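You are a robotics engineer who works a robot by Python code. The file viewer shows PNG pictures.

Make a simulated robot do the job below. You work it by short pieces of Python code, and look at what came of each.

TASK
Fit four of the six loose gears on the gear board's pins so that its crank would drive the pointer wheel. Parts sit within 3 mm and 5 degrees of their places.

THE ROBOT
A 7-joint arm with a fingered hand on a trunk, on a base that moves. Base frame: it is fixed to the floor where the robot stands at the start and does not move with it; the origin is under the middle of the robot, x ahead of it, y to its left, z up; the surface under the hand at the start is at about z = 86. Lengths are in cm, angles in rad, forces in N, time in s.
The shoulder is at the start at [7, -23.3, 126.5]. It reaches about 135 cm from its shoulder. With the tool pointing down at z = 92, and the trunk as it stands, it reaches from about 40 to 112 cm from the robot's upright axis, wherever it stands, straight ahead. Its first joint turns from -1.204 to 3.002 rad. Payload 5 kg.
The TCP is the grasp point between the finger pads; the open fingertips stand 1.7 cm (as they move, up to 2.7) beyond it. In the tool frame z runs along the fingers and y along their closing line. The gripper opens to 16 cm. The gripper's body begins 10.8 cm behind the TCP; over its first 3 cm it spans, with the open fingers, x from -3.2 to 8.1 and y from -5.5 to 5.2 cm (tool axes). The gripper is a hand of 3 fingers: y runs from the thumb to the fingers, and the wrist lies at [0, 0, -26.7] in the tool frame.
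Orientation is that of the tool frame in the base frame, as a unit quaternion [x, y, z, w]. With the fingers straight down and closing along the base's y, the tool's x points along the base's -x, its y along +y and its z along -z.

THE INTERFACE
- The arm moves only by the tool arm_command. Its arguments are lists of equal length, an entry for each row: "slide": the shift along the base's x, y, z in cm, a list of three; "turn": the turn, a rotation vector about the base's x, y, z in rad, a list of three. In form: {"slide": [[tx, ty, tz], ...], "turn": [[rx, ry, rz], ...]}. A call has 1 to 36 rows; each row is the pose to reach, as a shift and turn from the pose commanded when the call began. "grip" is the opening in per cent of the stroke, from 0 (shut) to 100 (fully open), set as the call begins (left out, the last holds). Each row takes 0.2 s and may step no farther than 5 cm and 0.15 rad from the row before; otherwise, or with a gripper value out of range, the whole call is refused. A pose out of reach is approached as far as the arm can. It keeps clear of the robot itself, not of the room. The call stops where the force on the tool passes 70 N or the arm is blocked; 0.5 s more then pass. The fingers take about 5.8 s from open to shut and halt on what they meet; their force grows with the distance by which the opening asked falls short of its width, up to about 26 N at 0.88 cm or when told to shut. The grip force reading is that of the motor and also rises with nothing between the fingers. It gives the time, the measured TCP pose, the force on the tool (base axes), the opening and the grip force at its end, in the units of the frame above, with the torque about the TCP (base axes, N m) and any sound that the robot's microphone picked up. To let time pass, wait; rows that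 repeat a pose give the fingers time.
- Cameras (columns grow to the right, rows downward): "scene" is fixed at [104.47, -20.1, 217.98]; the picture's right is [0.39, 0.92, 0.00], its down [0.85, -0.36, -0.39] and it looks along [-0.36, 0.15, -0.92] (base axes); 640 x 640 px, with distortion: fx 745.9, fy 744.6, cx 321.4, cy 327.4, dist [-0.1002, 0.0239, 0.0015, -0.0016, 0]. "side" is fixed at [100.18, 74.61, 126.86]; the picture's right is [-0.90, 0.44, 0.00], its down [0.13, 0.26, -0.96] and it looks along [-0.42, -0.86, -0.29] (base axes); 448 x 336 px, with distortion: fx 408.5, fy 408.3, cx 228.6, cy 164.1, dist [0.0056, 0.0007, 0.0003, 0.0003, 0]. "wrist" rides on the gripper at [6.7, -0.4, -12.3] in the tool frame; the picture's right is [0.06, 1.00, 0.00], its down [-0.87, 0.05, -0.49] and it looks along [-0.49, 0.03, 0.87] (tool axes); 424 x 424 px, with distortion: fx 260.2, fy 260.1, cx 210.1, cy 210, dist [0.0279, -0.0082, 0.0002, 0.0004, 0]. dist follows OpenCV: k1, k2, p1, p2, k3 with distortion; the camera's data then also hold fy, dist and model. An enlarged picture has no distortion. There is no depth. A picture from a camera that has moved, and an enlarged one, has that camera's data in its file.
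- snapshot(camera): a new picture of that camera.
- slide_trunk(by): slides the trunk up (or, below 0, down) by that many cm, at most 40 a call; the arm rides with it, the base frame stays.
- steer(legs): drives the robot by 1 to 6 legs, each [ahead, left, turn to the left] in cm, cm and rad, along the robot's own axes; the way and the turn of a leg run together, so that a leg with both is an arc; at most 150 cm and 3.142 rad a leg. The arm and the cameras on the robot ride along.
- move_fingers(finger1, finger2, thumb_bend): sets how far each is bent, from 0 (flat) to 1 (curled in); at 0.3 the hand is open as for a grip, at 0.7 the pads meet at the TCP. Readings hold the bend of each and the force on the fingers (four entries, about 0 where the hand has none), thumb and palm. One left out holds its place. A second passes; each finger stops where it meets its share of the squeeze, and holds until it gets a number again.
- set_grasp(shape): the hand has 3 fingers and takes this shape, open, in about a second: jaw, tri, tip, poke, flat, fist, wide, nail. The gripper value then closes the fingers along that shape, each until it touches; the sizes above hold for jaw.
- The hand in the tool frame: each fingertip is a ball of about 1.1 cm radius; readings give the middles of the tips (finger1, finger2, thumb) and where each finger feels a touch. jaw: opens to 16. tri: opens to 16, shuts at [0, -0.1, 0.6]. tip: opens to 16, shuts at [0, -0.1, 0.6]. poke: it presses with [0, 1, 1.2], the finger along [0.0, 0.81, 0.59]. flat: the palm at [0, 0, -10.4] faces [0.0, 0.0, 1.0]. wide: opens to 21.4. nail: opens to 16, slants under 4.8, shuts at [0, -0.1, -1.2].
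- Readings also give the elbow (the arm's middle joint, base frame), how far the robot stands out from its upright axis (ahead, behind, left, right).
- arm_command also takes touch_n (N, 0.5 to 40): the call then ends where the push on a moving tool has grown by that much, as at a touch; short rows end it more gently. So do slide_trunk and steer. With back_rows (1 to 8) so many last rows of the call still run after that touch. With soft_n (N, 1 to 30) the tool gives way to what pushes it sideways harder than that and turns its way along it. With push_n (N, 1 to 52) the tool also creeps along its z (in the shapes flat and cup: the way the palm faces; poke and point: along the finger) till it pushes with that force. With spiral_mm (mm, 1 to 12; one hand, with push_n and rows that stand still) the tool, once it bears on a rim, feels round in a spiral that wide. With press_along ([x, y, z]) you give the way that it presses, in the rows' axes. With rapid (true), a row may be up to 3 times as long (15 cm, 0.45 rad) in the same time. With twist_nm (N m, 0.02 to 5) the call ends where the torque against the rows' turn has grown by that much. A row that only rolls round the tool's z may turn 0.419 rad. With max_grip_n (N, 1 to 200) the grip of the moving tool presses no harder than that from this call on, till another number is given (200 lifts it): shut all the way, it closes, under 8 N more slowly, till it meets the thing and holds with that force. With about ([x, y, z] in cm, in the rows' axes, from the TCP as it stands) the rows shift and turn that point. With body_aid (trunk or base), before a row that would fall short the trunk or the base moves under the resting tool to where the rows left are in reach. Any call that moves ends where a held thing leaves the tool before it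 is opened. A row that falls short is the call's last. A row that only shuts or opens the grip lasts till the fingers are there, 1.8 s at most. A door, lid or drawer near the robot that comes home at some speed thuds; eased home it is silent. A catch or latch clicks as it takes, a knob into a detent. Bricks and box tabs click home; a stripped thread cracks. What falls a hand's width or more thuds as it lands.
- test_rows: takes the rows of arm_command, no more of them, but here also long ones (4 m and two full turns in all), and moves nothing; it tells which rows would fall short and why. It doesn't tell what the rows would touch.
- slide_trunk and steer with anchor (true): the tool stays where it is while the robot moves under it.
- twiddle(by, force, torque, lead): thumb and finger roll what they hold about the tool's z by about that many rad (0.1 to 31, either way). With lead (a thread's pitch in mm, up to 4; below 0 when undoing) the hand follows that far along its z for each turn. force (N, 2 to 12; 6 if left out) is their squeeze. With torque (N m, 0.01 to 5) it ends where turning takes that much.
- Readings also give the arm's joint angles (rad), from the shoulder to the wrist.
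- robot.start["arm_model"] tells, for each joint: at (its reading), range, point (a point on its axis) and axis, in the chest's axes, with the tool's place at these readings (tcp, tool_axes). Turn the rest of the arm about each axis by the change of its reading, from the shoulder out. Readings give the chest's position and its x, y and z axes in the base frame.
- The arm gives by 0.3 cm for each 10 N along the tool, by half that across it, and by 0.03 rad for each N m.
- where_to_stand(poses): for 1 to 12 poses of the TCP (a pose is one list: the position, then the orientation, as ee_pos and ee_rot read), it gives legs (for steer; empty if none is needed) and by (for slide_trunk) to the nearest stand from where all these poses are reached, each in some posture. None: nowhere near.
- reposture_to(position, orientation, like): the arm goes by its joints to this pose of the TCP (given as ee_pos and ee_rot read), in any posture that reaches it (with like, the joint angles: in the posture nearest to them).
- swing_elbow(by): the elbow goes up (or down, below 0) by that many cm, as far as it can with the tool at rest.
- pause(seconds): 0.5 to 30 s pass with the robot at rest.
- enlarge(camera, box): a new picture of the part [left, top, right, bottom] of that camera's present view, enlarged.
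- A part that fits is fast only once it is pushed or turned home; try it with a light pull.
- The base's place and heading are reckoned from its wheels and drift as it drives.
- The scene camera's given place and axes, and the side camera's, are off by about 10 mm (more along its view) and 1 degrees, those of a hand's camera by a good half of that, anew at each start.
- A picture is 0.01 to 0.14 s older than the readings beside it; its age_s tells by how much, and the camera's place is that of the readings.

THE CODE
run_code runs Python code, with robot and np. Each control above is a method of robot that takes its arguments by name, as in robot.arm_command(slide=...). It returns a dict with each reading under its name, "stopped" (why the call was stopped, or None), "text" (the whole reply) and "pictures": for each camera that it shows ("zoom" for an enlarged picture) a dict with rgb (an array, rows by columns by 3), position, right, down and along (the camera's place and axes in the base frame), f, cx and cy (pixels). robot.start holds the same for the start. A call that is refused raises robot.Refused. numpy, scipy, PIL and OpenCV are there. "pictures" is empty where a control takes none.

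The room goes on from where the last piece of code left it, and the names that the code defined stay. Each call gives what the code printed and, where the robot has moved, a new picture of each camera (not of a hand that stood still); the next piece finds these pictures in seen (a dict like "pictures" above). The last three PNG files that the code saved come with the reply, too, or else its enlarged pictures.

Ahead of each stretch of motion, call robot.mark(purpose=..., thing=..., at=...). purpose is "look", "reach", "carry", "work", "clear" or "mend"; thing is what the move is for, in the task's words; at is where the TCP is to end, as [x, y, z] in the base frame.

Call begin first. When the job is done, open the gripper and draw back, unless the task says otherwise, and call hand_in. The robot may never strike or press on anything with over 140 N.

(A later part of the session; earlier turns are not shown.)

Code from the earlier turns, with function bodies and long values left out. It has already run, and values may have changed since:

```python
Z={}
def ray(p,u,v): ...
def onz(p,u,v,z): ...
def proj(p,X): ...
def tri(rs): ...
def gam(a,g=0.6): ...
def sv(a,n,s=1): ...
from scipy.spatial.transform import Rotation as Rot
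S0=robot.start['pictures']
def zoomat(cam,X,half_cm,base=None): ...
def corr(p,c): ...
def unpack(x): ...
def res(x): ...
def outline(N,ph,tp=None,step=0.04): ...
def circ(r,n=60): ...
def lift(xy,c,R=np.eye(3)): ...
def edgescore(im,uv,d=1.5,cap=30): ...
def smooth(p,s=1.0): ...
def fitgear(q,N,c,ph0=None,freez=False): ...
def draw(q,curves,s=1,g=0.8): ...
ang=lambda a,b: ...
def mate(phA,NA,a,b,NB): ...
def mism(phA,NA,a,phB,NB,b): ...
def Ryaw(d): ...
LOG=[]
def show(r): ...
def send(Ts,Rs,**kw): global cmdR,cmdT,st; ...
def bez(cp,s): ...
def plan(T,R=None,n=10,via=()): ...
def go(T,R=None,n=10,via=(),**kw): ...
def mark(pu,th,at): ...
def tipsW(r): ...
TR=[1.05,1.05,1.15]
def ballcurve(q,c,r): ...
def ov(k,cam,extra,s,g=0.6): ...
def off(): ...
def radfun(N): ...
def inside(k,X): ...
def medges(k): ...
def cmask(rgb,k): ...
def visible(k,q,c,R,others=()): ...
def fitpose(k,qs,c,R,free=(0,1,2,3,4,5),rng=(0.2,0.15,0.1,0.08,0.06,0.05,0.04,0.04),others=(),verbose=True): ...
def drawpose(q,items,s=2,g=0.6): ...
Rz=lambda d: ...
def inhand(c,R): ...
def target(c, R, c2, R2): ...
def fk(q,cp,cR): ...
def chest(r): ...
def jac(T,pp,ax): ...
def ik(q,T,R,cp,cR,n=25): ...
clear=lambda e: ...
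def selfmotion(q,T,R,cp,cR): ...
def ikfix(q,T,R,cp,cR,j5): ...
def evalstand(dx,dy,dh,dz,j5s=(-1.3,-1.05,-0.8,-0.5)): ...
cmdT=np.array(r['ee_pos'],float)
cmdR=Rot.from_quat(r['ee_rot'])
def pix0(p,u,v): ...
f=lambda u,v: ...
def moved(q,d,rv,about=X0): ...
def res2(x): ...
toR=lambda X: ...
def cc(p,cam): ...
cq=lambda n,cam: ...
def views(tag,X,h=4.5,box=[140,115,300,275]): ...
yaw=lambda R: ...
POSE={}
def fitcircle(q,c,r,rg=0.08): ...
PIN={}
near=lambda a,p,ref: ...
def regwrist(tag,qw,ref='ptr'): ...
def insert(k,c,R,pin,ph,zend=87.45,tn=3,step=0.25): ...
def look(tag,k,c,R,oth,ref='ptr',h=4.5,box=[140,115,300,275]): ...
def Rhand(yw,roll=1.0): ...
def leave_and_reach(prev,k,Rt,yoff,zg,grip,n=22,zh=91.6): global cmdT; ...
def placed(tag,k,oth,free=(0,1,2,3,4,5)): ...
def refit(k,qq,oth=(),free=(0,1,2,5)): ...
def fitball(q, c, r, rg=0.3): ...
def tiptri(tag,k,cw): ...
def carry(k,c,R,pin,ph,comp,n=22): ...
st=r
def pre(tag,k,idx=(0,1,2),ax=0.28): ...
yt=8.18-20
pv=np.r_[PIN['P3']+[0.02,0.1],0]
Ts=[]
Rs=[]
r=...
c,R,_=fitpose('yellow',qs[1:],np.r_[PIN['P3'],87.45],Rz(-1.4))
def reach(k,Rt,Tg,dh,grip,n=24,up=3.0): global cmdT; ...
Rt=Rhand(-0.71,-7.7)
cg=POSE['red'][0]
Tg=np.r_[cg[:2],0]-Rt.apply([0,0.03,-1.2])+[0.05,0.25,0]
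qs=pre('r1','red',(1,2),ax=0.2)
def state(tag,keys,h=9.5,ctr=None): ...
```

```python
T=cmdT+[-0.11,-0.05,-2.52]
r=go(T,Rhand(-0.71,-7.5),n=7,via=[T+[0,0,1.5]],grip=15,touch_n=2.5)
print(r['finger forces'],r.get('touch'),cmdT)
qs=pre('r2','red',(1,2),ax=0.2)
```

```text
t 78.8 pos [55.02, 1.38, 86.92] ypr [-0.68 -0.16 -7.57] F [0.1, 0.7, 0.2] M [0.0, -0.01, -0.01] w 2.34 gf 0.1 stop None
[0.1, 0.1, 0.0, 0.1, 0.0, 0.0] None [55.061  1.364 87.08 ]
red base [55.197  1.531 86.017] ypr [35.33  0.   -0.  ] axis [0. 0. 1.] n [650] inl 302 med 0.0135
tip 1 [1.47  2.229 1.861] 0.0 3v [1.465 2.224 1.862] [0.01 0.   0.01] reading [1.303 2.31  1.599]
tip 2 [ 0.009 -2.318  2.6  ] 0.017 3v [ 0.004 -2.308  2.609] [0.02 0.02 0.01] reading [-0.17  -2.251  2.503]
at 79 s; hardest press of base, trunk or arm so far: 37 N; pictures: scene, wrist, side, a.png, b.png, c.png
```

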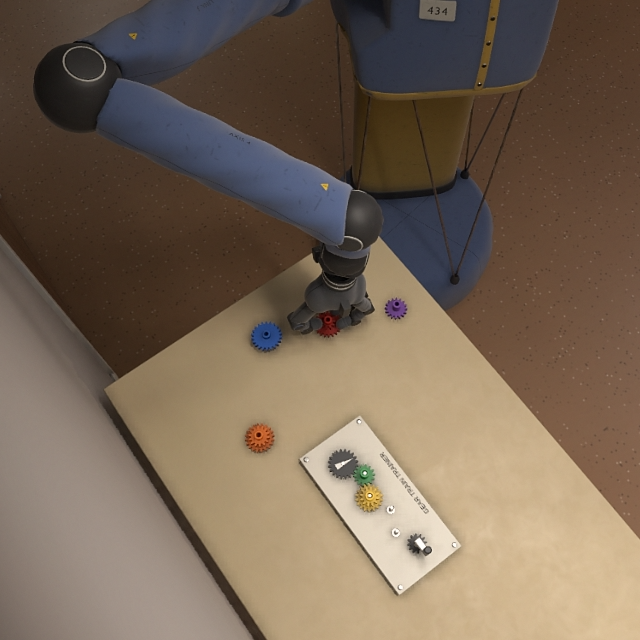

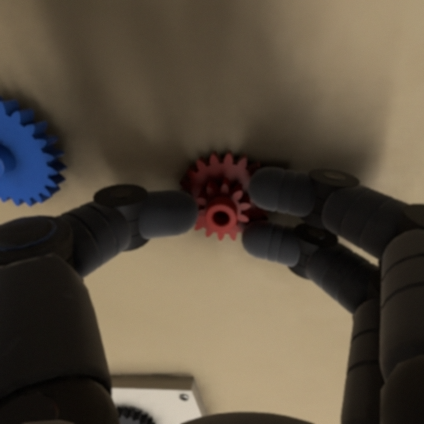

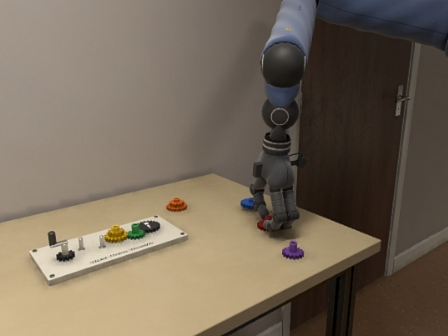

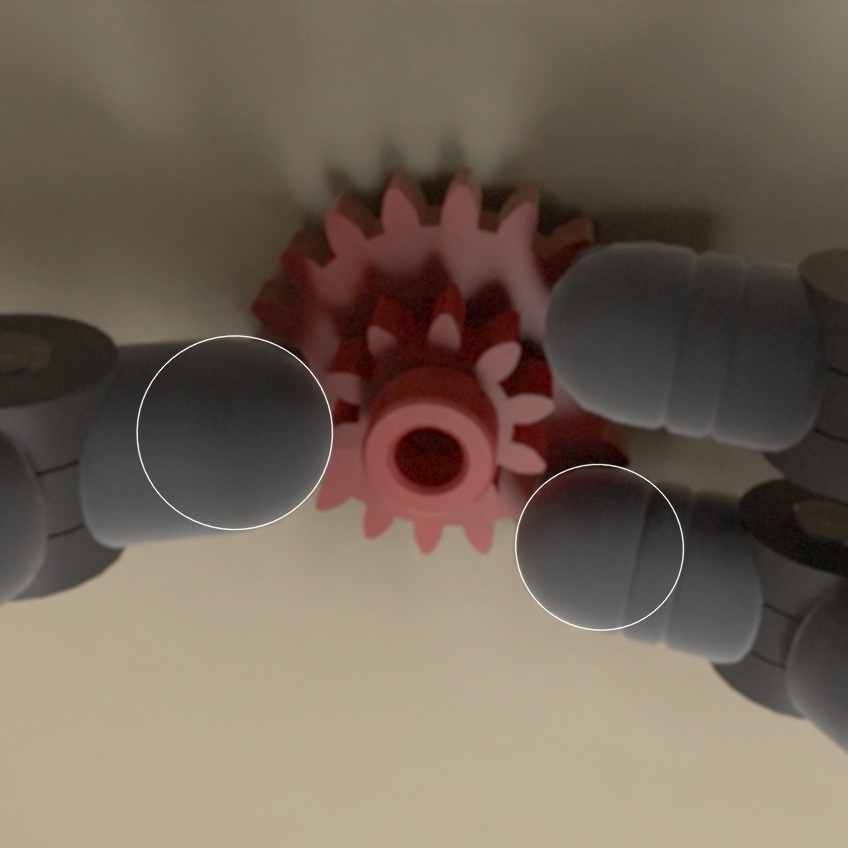

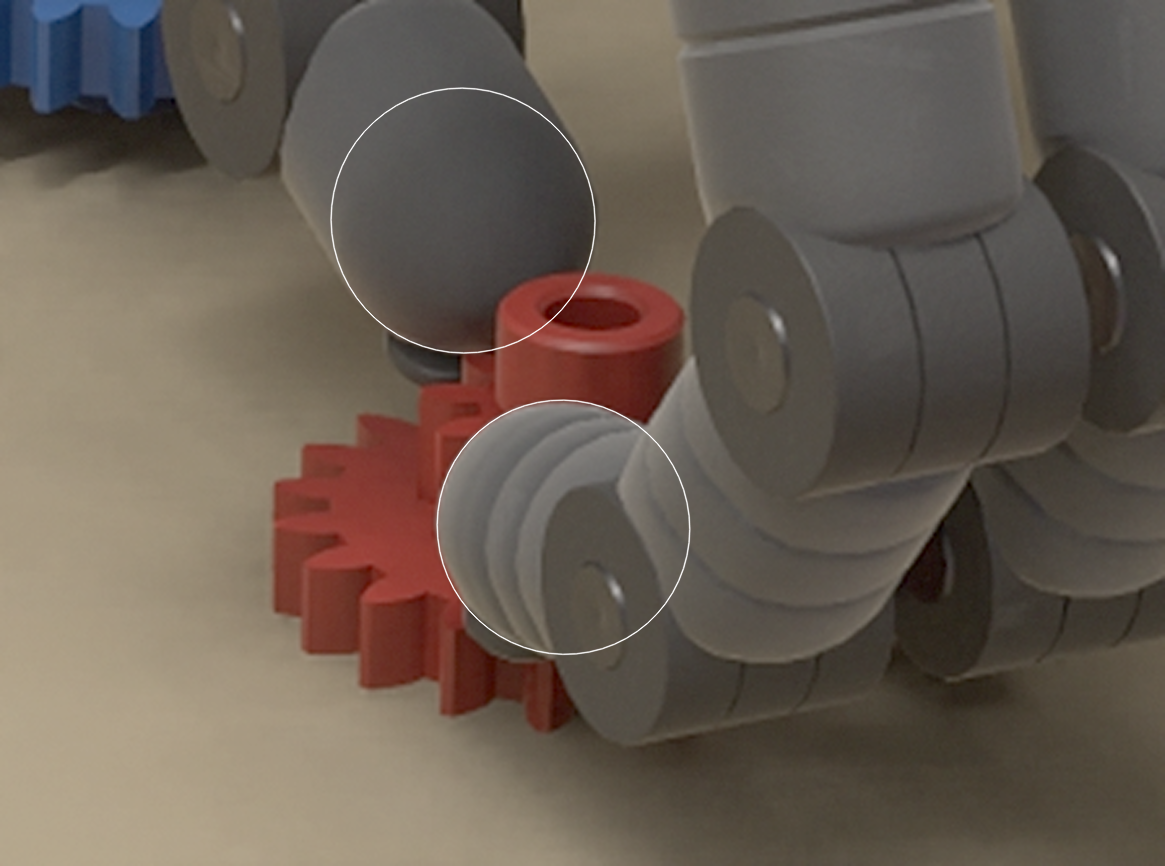

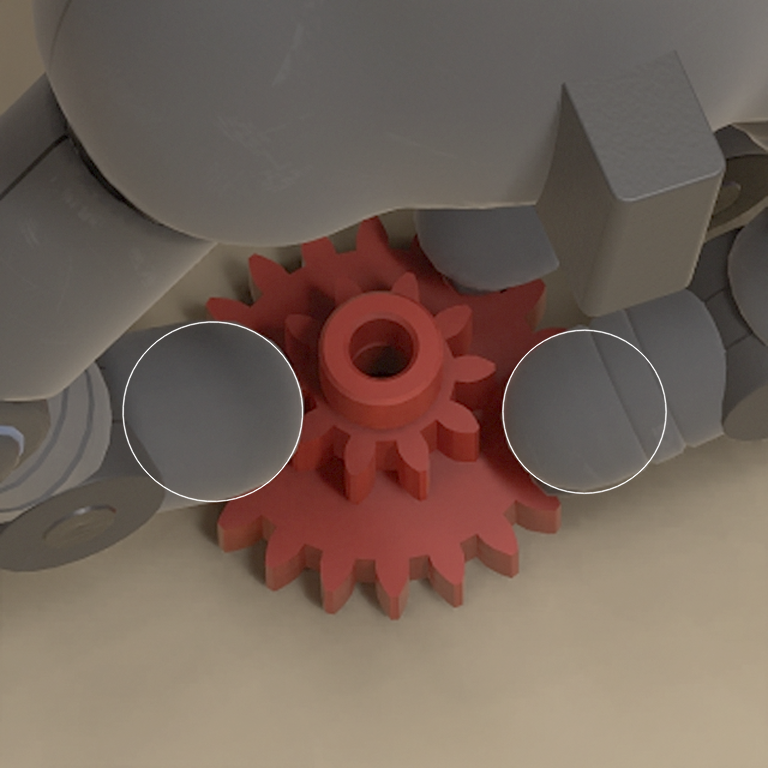

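```python
Ts=[cmdT+np.array([0.01,-0.1,-0.14])*a for a in(0.4,0.8,1,1,1,1)]
r=send(Ts,[cmdR]*6,grip=6,max_grip_n=5)
print(r['fingertips'],r['finger forces'],r.get('touch'),r.get('mean force'))
qs=views('r3',POSE['red'][0]+[0,0,1.5],5)
POSE['red']=fitpose('red',qs[1:],*POSE['red'])[:2]
qs=pre('r3','red',(1,2),ax=0.2)
```

```text
t 80.6 pos [54.97, 1.26, 86.88] ypr [-0.67 -0.27 -7.57] F [-0.5, 1.0, 3.1] M [-0.04, 0.03, -0.02] w 1.71 gf 4.5 stop None
[[1.53, 1.94, -1.16], [-1.59, 1.72, -1.23], [0.01, -2.01, -1.46]] [2.1, 1.8, 0.0, 0.0, 6.2, 0.0] [[1.15, 1.11, -0.63], [-1.23, 0.99, -0.8], [-0.1, -1.2, -0.58]] [-0.02, -1.12, 3.38]
red base [55.09   1.347 86.011] ypr [35.29  0.14  0.03] axis [ 0.002 -0.001  1.   ] n [436, 659] inl 627 med 0.0107
red base [54.978  1.495 86.011] ypr [35.29  0.14  0.03] axis [ 0.002 -0.001  1.   ] n [528] inl 230 med 0.0132
tip 1 [1.458 1.732 1.885] 0.011 3v [1.462 1.742 1.887] [0.01 0.01 0.01] reading [1.58  1.632 1.869]
tip 2 [-0.001 -2.054  2.453] 0.07 3v [-0.02  -2.04   2.474] [0.08 0.07 0.03] reading [-0.024 -2.035  2.581]
at 81 s; hardest press of base, trunk or arm so far: 37 N; pictures: scene, wrist, side, a.png, b.png, c.png
```

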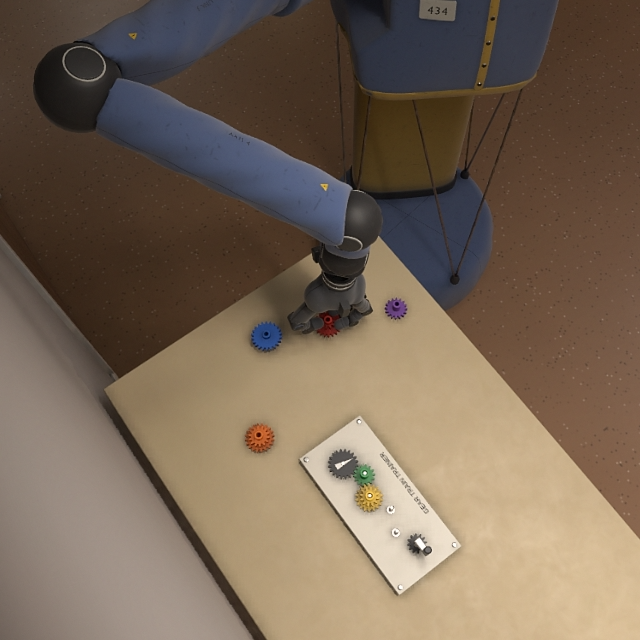

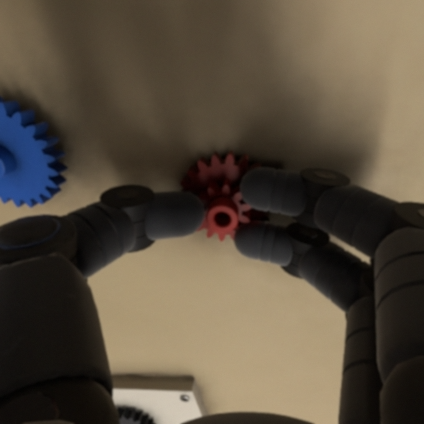

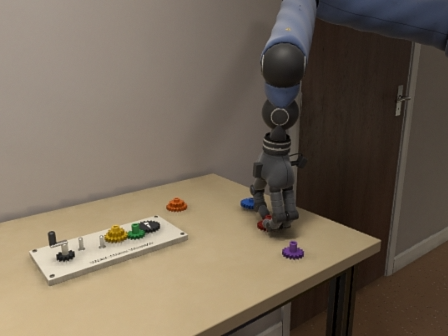

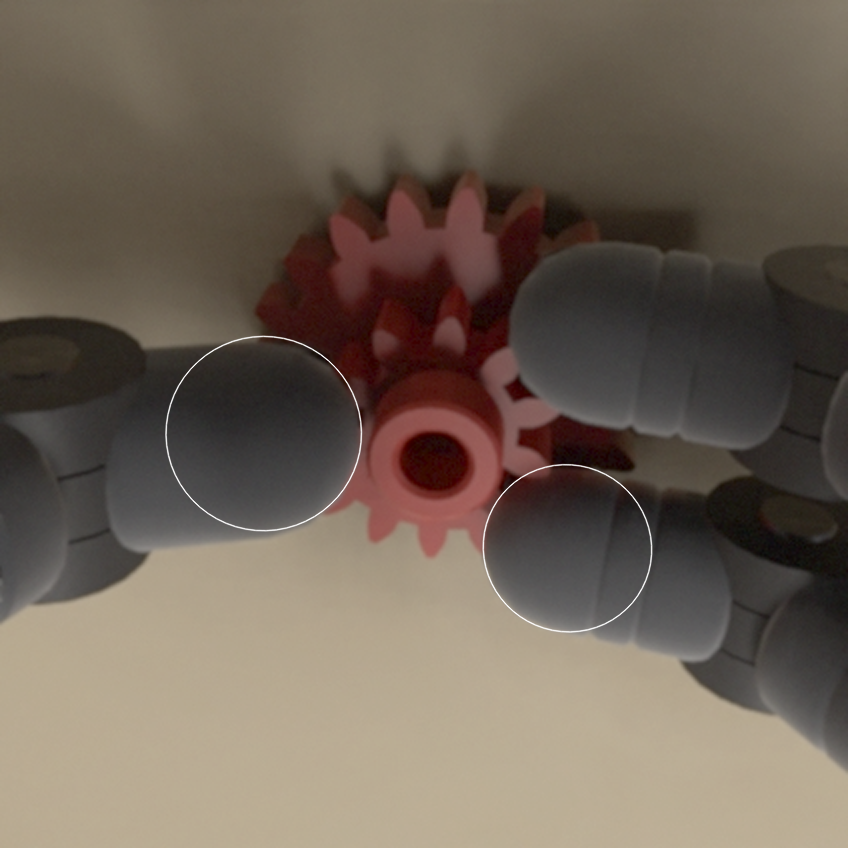

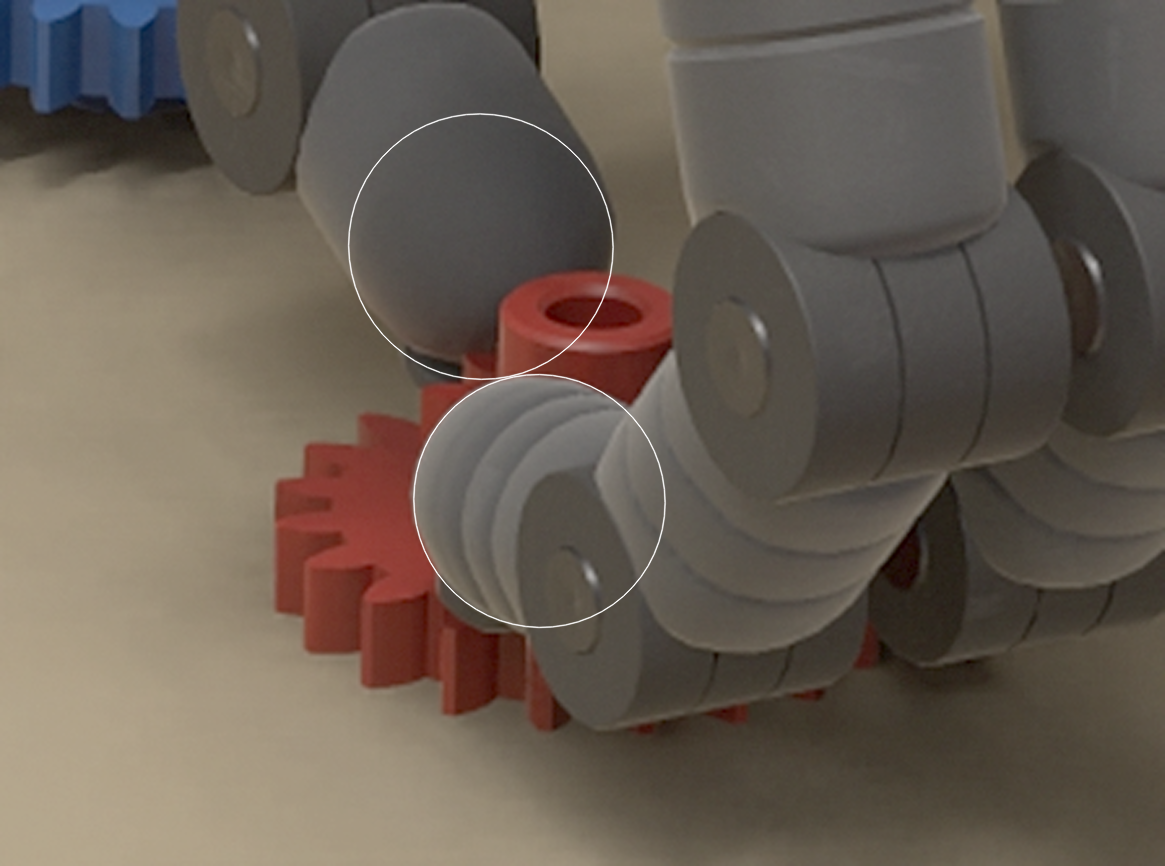

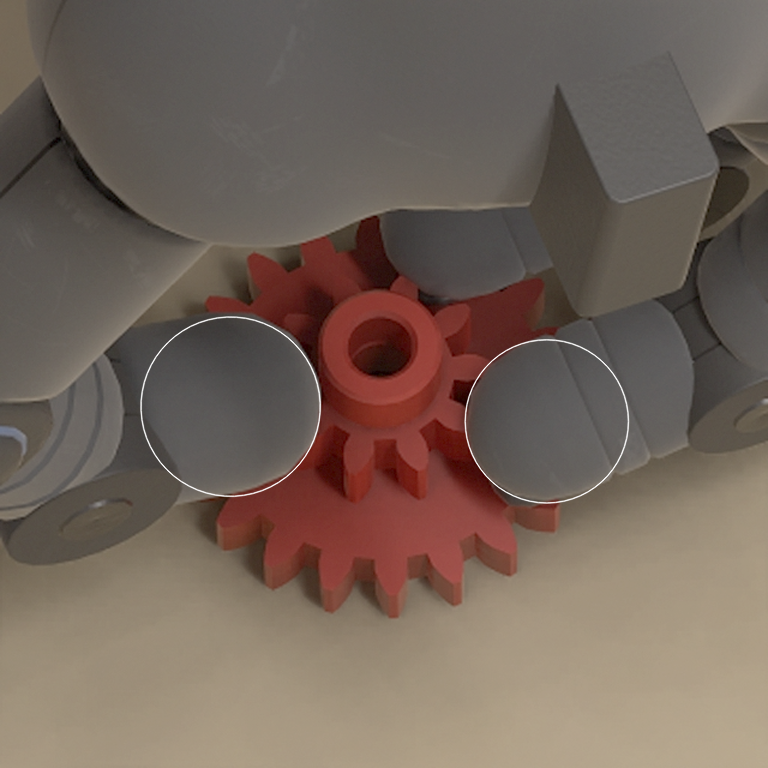

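```python
mark('carry','red gear',np.r_[PIN['P1']-[0,0.15],88.5])
r=send([cmdT+[0,0,d] for d in(0.12,0.28,0.5,0.8)],[cmdR]*4)
print(r['finger forces'],r.get('touch'))
qs=views('r4',POSE['red'][0]+[0,0,2],5)
POSE['red']=fitpose('red',qs[1:],POSE['red'][0]+[0,0,.68],POSE['red'][1],rng=(.25,.2,.15,.1,.08,.05,.04,.04))[:2]
sv(drawpose(qs[1],[('red',*POSE['red'])],2),'b.png')
X,e=tri([ray(cq('b2','scene'),1072-640,384),ray(cq('b2s','side'),(1229-896)/2,256/2)]);print('arm corner',X,e)
Xh,e=tri([ray(cq('b2','scene'),1149-640,500),ray(cq('b2s','side'),(1003-896)/2,122/2)]);print('handle top',Xh,e)
for uv in[(1072-640,384),(1025-640,420)]:print(Rz(-9.3).apply(onz(cq('b2','scene'),*uv,X[2])-np.r_[PIN['P1'],87.42]))
```

```text
t 81.7 pos [55.07, 1.15, 87.65] ypr [-0.67 -0.27 -7.45] F [0.2, 0.1, -0.2] M [0.02, 0.01, -0.02] w 1.65 gf 5.5 stop None
[1.6, 1.6, 0.0, 0.0, 3.5, 0.0] [[1.09, 1.1, -0.4], [-1.21, 1.07, -0.59], [-0.15, -1.18, -0.38]]
red base [55.085  1.327 86.72 ] ypr [35.42  0.07  2.12] axis [ 0.001 -0.037  0.999] n [454, 667] inl 655 med 0.0113
arm corner [98.437  0.482 90.906] [0.023815602206847124, 0.023815602206845237]
handle top [100.997   0.556  93.459] [0.002471437349471385, 0.0024714373494902396]
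[2.927 2.518 3.486]
[3.013 1.409 3.486]
at 82 s; hardest press of base, trunk or arm so far: 37 N; pictures: scene, wrist, side, b.png
```

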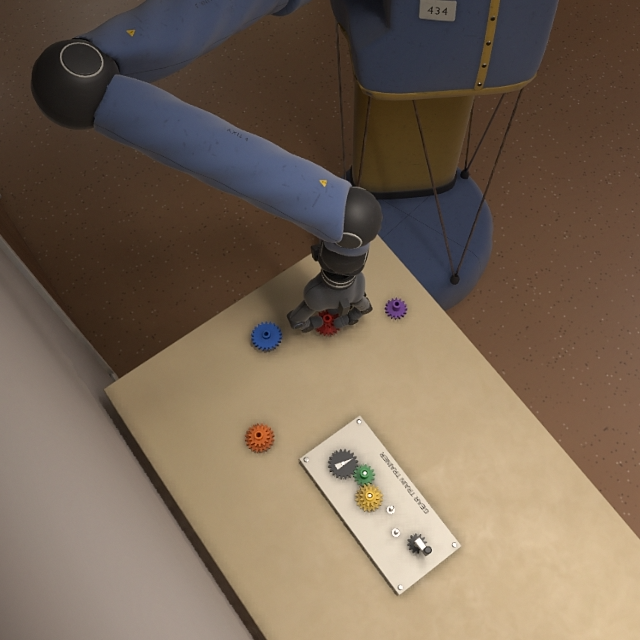

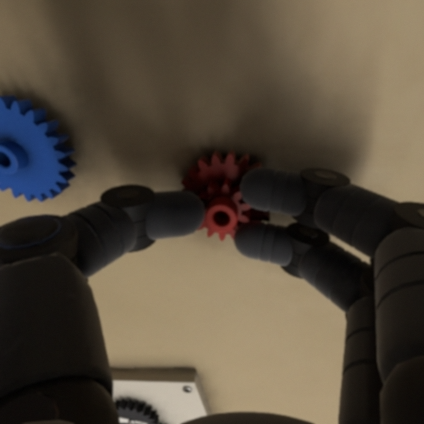

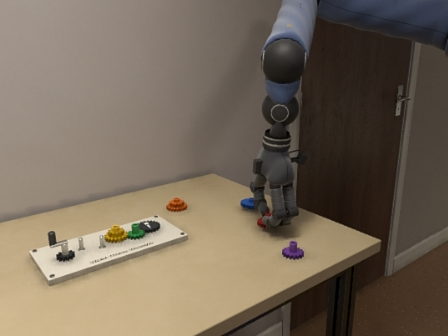

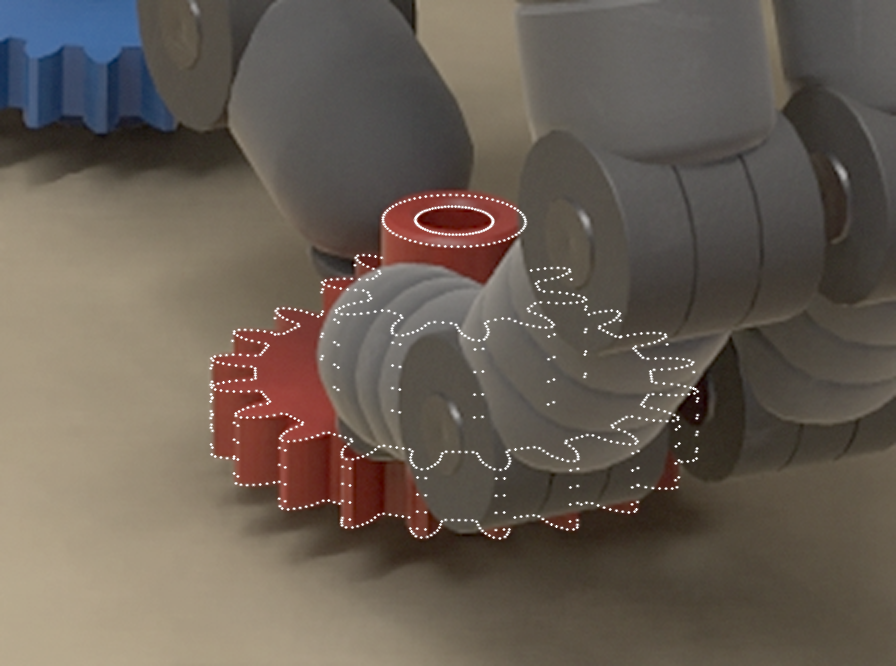

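```python
rt=45.26
c,R=POSE['red']
carry('red',c,R,PIN['P1'],rt,[-0.14,-0.2,0.12],n=24)
print(st['joint angles'])
if not st['stopped']:
    c,R,cf,Rf,qs=look('r5','red',np.r_[PIN['P1'],90.3],Rz(rt),['crank','yellow'],ref='yellow',h=5,box=[120,110,320,310])
```

```text
every row is in reach
fingertips at the last pose, as now bent (base frame): [[94.1, -0.9, 92.2], [97.0, -0.5, 92.3], [96.1, -4.5, 93.0]]
[[55.1, 1.3, 86.9], [55.1, 1.3, 87.6], [55.2, 1.3, 88.7], [55.7, 1.3, 89.9], [57.0, 1.2, 91.1], [58.8, 1.0, 91.9], [61.0, 0.8, 92.4], [63.4, 0.6, 92.8], [66.0, 0.4, 93.0], [68.6, 0.2, 93.2], [71.4, -0.1, 93.3], [74.2, -0.3, 93.3], [77.0, -0.6, 93.3], [79.8, -0.9, 93.3], [82.5, -1.1, 93.2], [85.0, -1.4, 93.1], [87.5, -1.6, 92.9], [89.7, -1.9, 92.7], [91.6, -2.1, 92.5], [93.3, -2.3, 92.2], [94.7, -2.5, 91.8], [95.5, -2.6, 91.2], [95.8, -2.6, 90.6], [95.8, -2.6, 90.4]]
t 86.8 pos [95.94, -2.62, 91.41] ypr [ 8.86  0.05 -9.54] F [0.5, -0.8, 0.1] M [-0.01, 0.0, 0.01] w 1.65 gf 5.3 stop None
[1.6, 1.5, 0.0, 0.0, 3.5, 0.1] [[1.05, 1.08, -0.57], [-1.17, 1.11, -0.62], [-0.06, -1.13, -0.4]] clear 33.120324999999994
[1.834, 0.239, -2.238, 1.019, -1.23, 0.365, 0.316]
yellow base [88.921 -4.567 87.412] ypr [-2.43  0.14 -0.01] axis [0.002 0.    1.   ] n [851] inl 417 med 0.0122
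wrist shift [-0.127  0.116  0.   ] -0.25
red base [95.846 -2.234 90.378] ypr [44.84  0.22 -0.11] axis [0.004 0.002 1.   ] n [598, 199, 192] inl 478 med 0.0127
red base [95.848 -2.223 90.383] ypr [44.6   0.28  0.16] axis [ 0.005 -0.003  1.   ] n [195, 195] inl 236 med 0.0106
at 87 s; hardest press of base, trunk or arm so far: 37 N; pictures: scene, wrist, side, a.png, b.png, c.png
```

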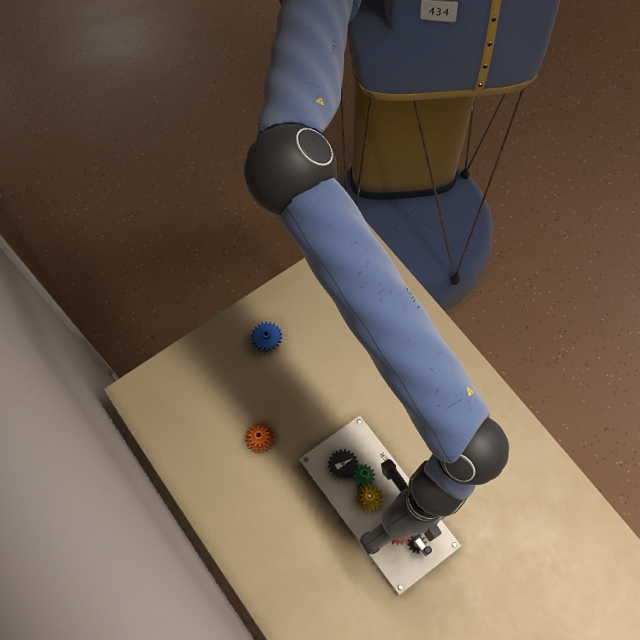

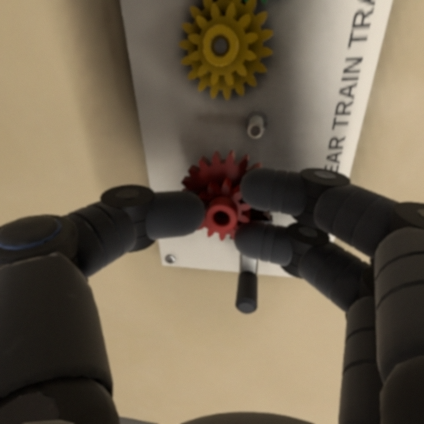

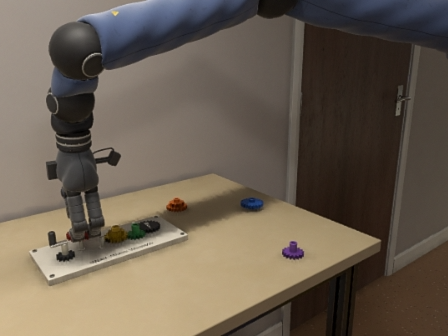

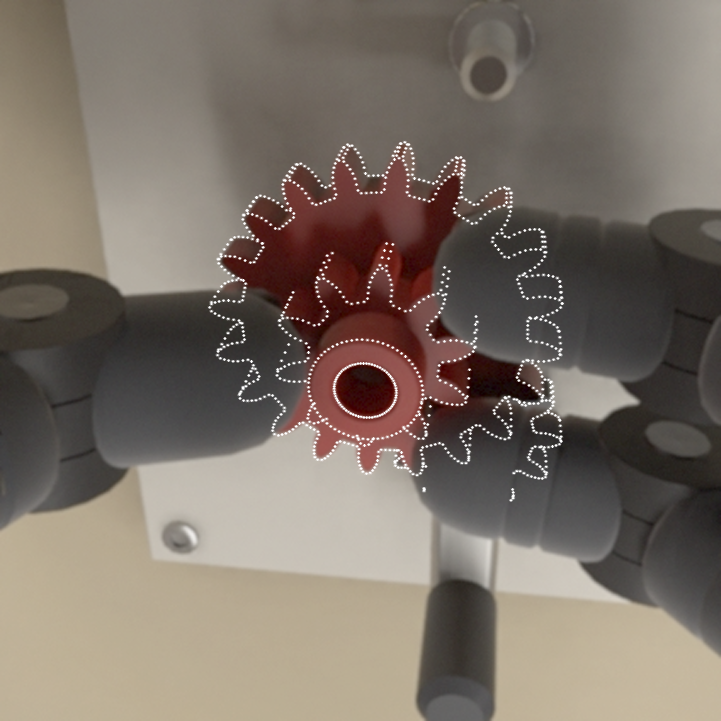

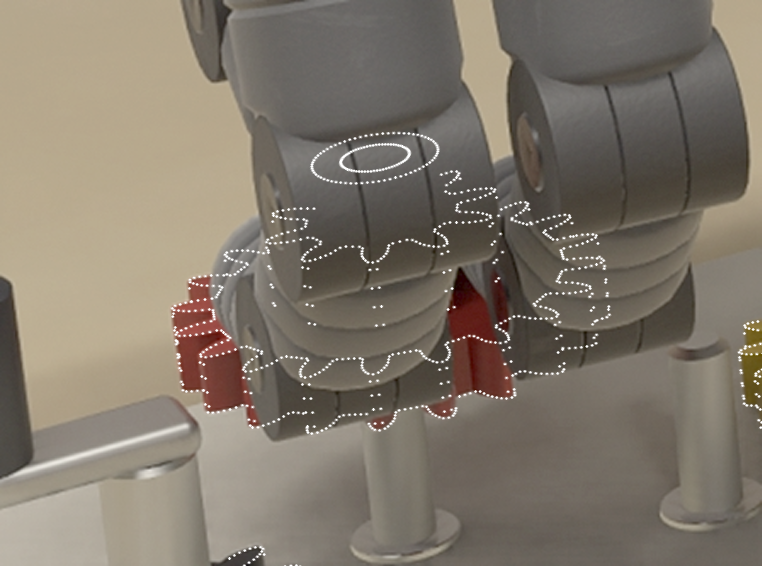

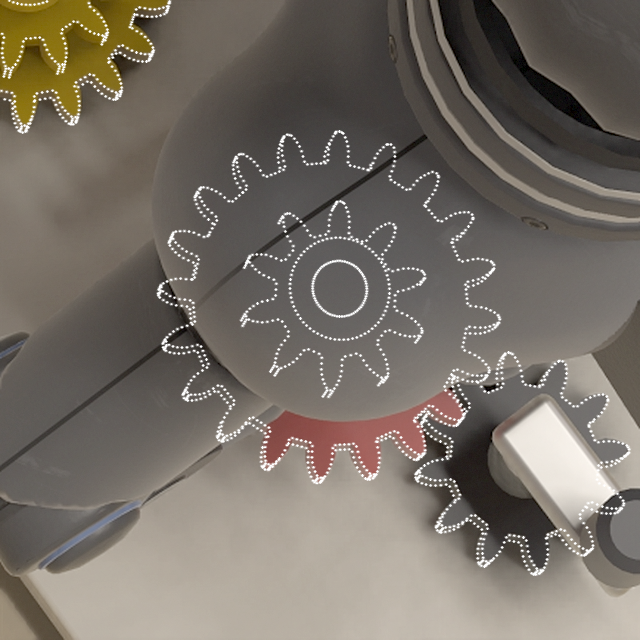

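```python
c=np.array([95.847,-2.228,90.38]);R=Rot.from_euler('zyx',[44.7,0.25,0.05],degrees=True)
T,Rt=target(c,R,np.r_[PIN['P1'],90.0],Rz(rt))
r=go(T,Rt,n=3,touch_n=3)
qs=views('r6',np.r_[PIN['P1'],90.6],5)
c,R,n_=fitpose('red',qs[1:],np.r_[PIN['P1'],90.0],Rz(rt))
if not r['stopped'] and n_>150 and np.linalg.norm(c[:2]-PIN['P1'])<0.12:
    z0=r['ee_pos'][2]
    r=insert('red',c,R,PIN['P1'],rt,zend=87.62);print(r['finger forces'],r.get('touch'))
    c=np.r_[PIN['P1'],c[2]+r['ee_pos'][2]-z0]
c,R,cf,Rf,qs=look('r7','red',c,Rz(rt),['crank','yellow'],ref='yellow',h=5,box=[120,110,320,310])
```

```text
t 87.6 pos [95.98, -2.93, 90.89] ypr [ 9.48 -0.47 -9.6 ] F [-0.2, 0.3, 0.7] M [0.03, 0.01, -0.01] w 1.65 gf 4.8 stop None
red base [95.951 -2.54  90.031] ypr [45.07 -0.22  0.06] axis [-0.004 -0.001  1.   ] n [195, 196] inl 229 med 0.0097
t 90.5 pos [96.01, -2.8, 88.55] ypr [ 9.95 -0.55 -9.6 ] F [0.2, -0.5, 0.3] M [0.01, -0.03, 0.01] w 1.62 gf 4.5 stop None
[1.8, 1.4, 0.0, 0.0, 3.7, 0.0] [[1.21, 1.05, -0.47], [-1.28, 1.09, -0.55], [-0.26, -1.17, -0.29]]
yellow base [88.789 -4.632 87.412] ypr [-2.39  0.14 -0.01] axis [0.002 0.    1.   ] n [704] inl 349 med 0.0123
wrist shift [0.004 0.182 0.   ] -0.3
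red base [95.945 -2.447 87.541] ypr [45.75  0.54 -0.16] axis [0.009 0.003 1.   ] n [570, 104, 191] inl 413 med 0.0128
red base [95.946 -2.449 87.568] ypr [45.6   0.96 -0.34] axis [0.017 0.006 1.   ] n [104, 185] inl 156 med 0.0114
at 91 s; hardest press of base, trunk or arm so far: 37 N; pictures: scene, wrist, side, a.png, b.png, c.png
```

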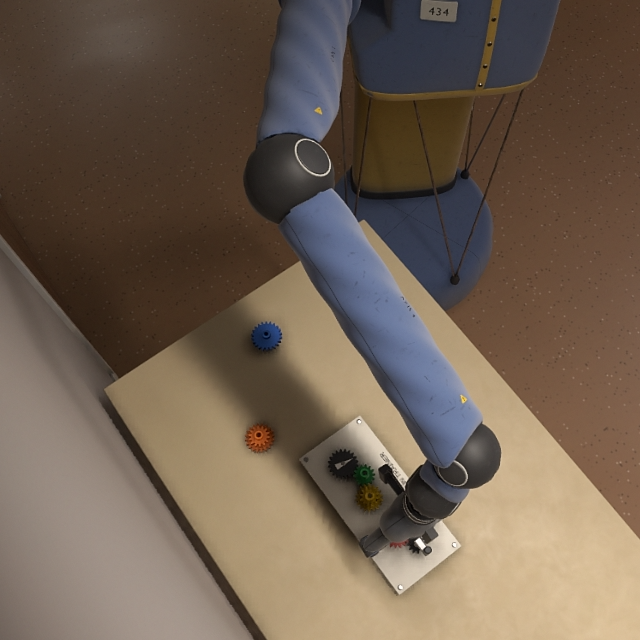

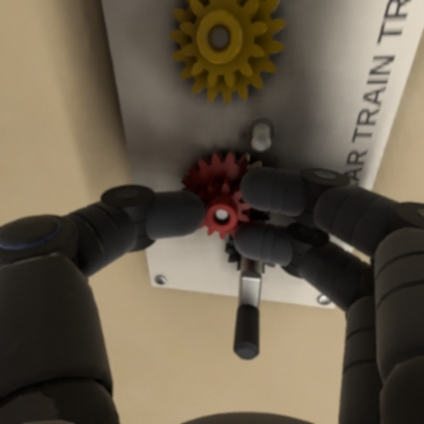

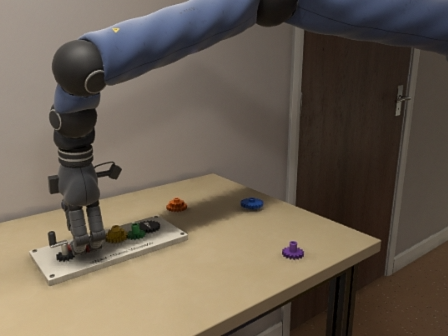

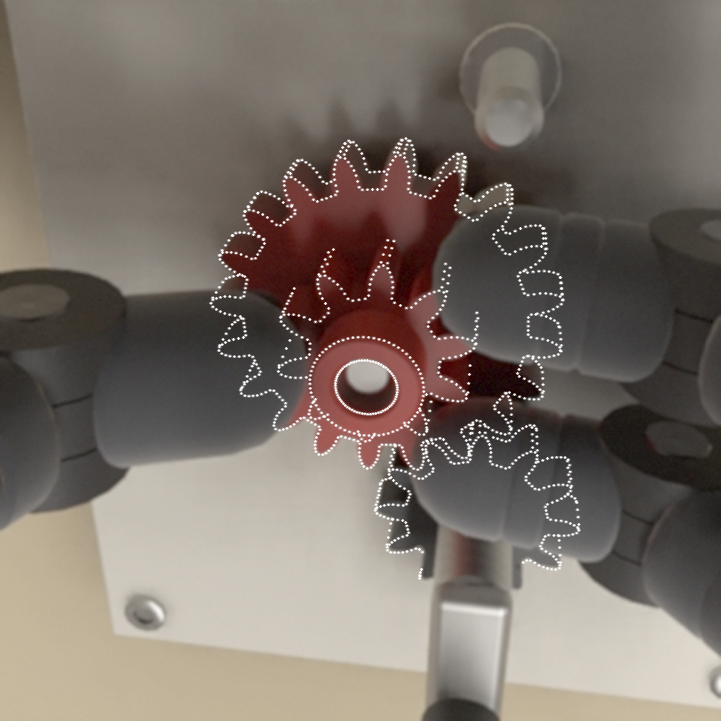

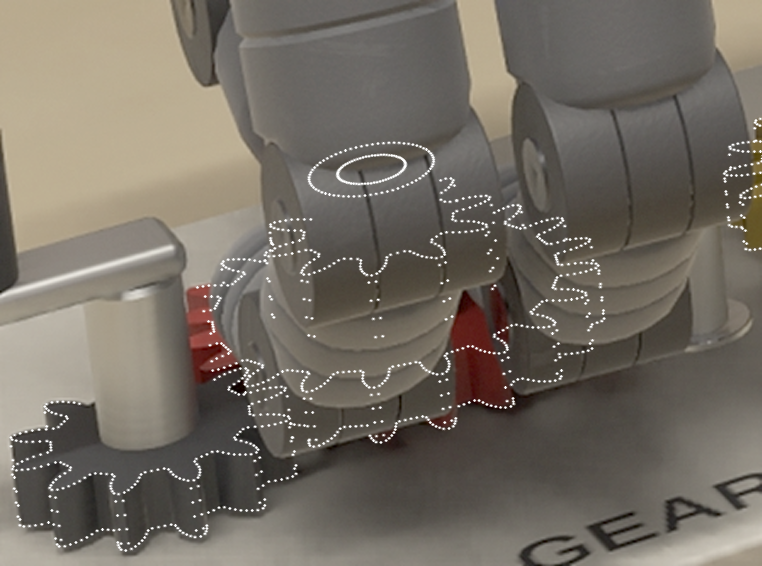

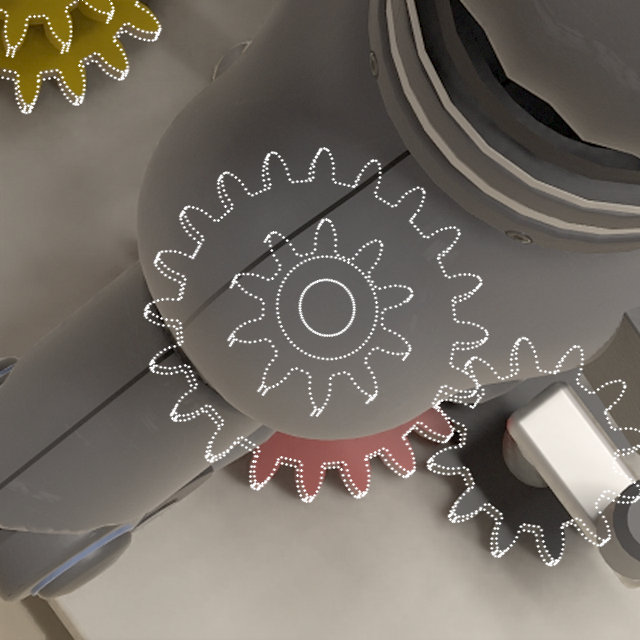

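```python
mark('clear','red gear',cmdT+[-1.5,0,8])
r=send([cmdT+[0,0,0.08]],[cmdR],grip=17);print(r['finger forces'],r.get('touch'))
POSE['red']=(np.r_[PIN['P1'],87.42],Rz(45.5))
assert not r['stopped'] and max(r['finger forces'])<0.6
T0_=cmdT.copy()
r=send([T0_+d for d in np.array([[0,0,.3],[-.03,0,1.1],[-.06,0,2.4],[-.15,0,4.0],[-.6,0,5.8],[-1.3,0,7.3],[-1.8,0,8]])],[cmdR]*7)
assert not r['stopped']
Rt=Rhand(13.59,0.4);cg=POSE['blue'][0]
Tg=np.r_[cg[:2],0]-Rt.apply([0,0.07,0.6])+[-0.03,0.2,0];Tg[2]=87.95
mark('reach','blue gear',Tg)
r=robot.set_grasp(shape='jaw');st=r;LOG.append(r)
Th=Tg+[0,0,2.6]
Ts,Rs=plan(Th,Rt,22,via=[cmdT+[-15,-2,1.5],Th+[0,0,7],Th+[0,0,4]])
t=robot.test_rows(slide=[(t-cmdT).tolist() for t in Ts],turn=[(R*cmdR.inv()).as_rotvec().tolist() for R in Rs])['text'];print(t)
q=np.array(st['joint angles']);cl=[]
for T_,R_ in zip(Ts,Rs):
    q2,pp=ikfix(q,T_,R_,*chest(st),-1.45)
    if q2 is not None:q=q2;cl.append(clear(pp[3])-2)
print('min clearance',min(cl));assert t.startswith('every row') and min(cl)>6
r=send(Ts,Rs,grip=42,max_grip_n=200);print('clear',clear(r['elbow']),r['joint angles'])
def pre2(tag,k,idx=(1,2)):
    c,R=POSE[k];qs=views(tag,c+[0,0,2],6.5,box=[90,70,350,330])
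    cw,Rw,_=fitpose(k,qs[:1],c+[0,.15,0],R,free=(0,1,5),rng=(.35,.3,.2,.15,.1,.08,.05,.04));sh=c-cw
    qs[0]=moved(qs[0],sh,[0,0,0]);Rt=Rot.from_quat(st['ee_rot']);Xs=[];Ry=Rz(-(Rt*Ryaw(0).inv()).as_euler('ZYX',degrees=True)[0])
    for i in idx:
        X=tipsW(st)[i]+sh;fitball.axis=Rt.apply([0,0.77,-0.64] if i<2 else [0,-0.42,-0.9]);rs=[]
        for q in qs:
            d=fitball(q,X,TR[i])-q['position'];rs.append((q['position'],d/np.linalg.norm(d)))
        Xc,e=tri(rs[:2]);Xs.append(Xc);X3,e3=tri(rs);print('tip',i,Ry.apply(Xc-c),round(e[0],3),'3v',Ry.apply(X3-c),np.round(e3,2),'reading',Ry.apply(X-c))
    for q,s,n in zip(qs,(2,2.6),'ab'):sv(draw(q,[ballcurve(q,X,TR[i]) for X,i in zip(Xs,idx)],s,0.6),n+'.png')
    return qs
qs=pre2('bl1','blue')
sv(state('s2',['red','yellow','green','ptr','crank'],10.5),'c.png')
print('blue from yellow',mate(yaw(POSE['yellow'][1]),12,PIN['P3'],PIN['P2'],22),'from red',mate(yaw(POSE['red'][1]),10,PIN['P1'],PIN['P2'],22))
```

```text
t 91.7 pos [95.99, -3.15, 88.74] ypr [ 9.95 -0.55 -9.6 ] F [-0.2, -0.1, -0.1] M [-0.01, 0.05, 0.02] w 2.53 gf 0.0 stop None
[0.0, 0.1, 0.0, 0.1, 0.1, 0.0] None
t 93.6 pos [94.25, -3.03, 96.67] ypr [ 9.95 -0.55 -9.6 ] F [0.0, 0.1, 0.4] M [0.01, 0.02, 0.0] w 2.53 gf 0.1 stop None
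every row is in reach
fingertips at the last pose, as now bent (base frame): [[49.9, -2.1, 89.9], [52.8, -1.4, 89.9], [55.6, -19.0, 89.8]]
min clearance 10.504556938820983
t 99.4 pos [53.55, -10.48, 90.35] ypr [13.44 -0.28  0.43] F [-0.1, 0.2, -0.6] M [0.02, 0.0, -0.02] w 6.74 gf 0.1 stop None
clear 14.166534999999996 [2.089, 1.044, -2.26, 2.063, -1.244, 0.113, 0.41]
blue base [ 53.301 -10.414  86.013] ypr [13.68  0.   -0.  ] axis [0. 0. 1.] n [570] inl 290 med 0.0119
tip 1 [1.612 4.253 3.886] 0.015 3v [1.615 4.265 3.889] [0.01 0.02 0.02] reading [1.67  4.283 3.737]
tip 2 [ 0.195 -4.654  3.917] 0.003 3v [ 0.166 -4.653  3.936] [0.02 0.03 0.04] reading [ 0.209 -4.628  3.823]
red base [95.97  -2.467 87.419] ypr [45.63  0.07  0.02] axis [ 0.001 -0.     1.   ] n [747, 1016] inl 904 med 0.0115
yellow base [88.795 -4.449 87.412] ypr [-2.68  0.13  0.01] axis [ 0.002 -0.     1.   ] n [791, 368] inl 626 med 0.0097
green base [84.836 -3.721 87.426] ypr [-30.97   0.24  -0.  ] axis [0.004 0.    1.   ] n [495, 515] inl 533 med 0.0109
ptr base [81.576 -6.381 87.45 ] ypr [ 6.23  0.   -0.  ] axis [0. 0. 1.] n [450, 656] inl 624 med 0.0108
crank base [99.069  0.056 87.451] ypr [14.1  0.  -0. ] axis [0. 0. 1.] n [293, 350] inl 367 med 0.0092
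blue from yellow 5.010943540292931 from red 4.6516715394427415
at 99 s; hardest press of base, trunk or arm so far: 37 N; pictures: scene, wrist, side, a.png, b.png, c.png
```

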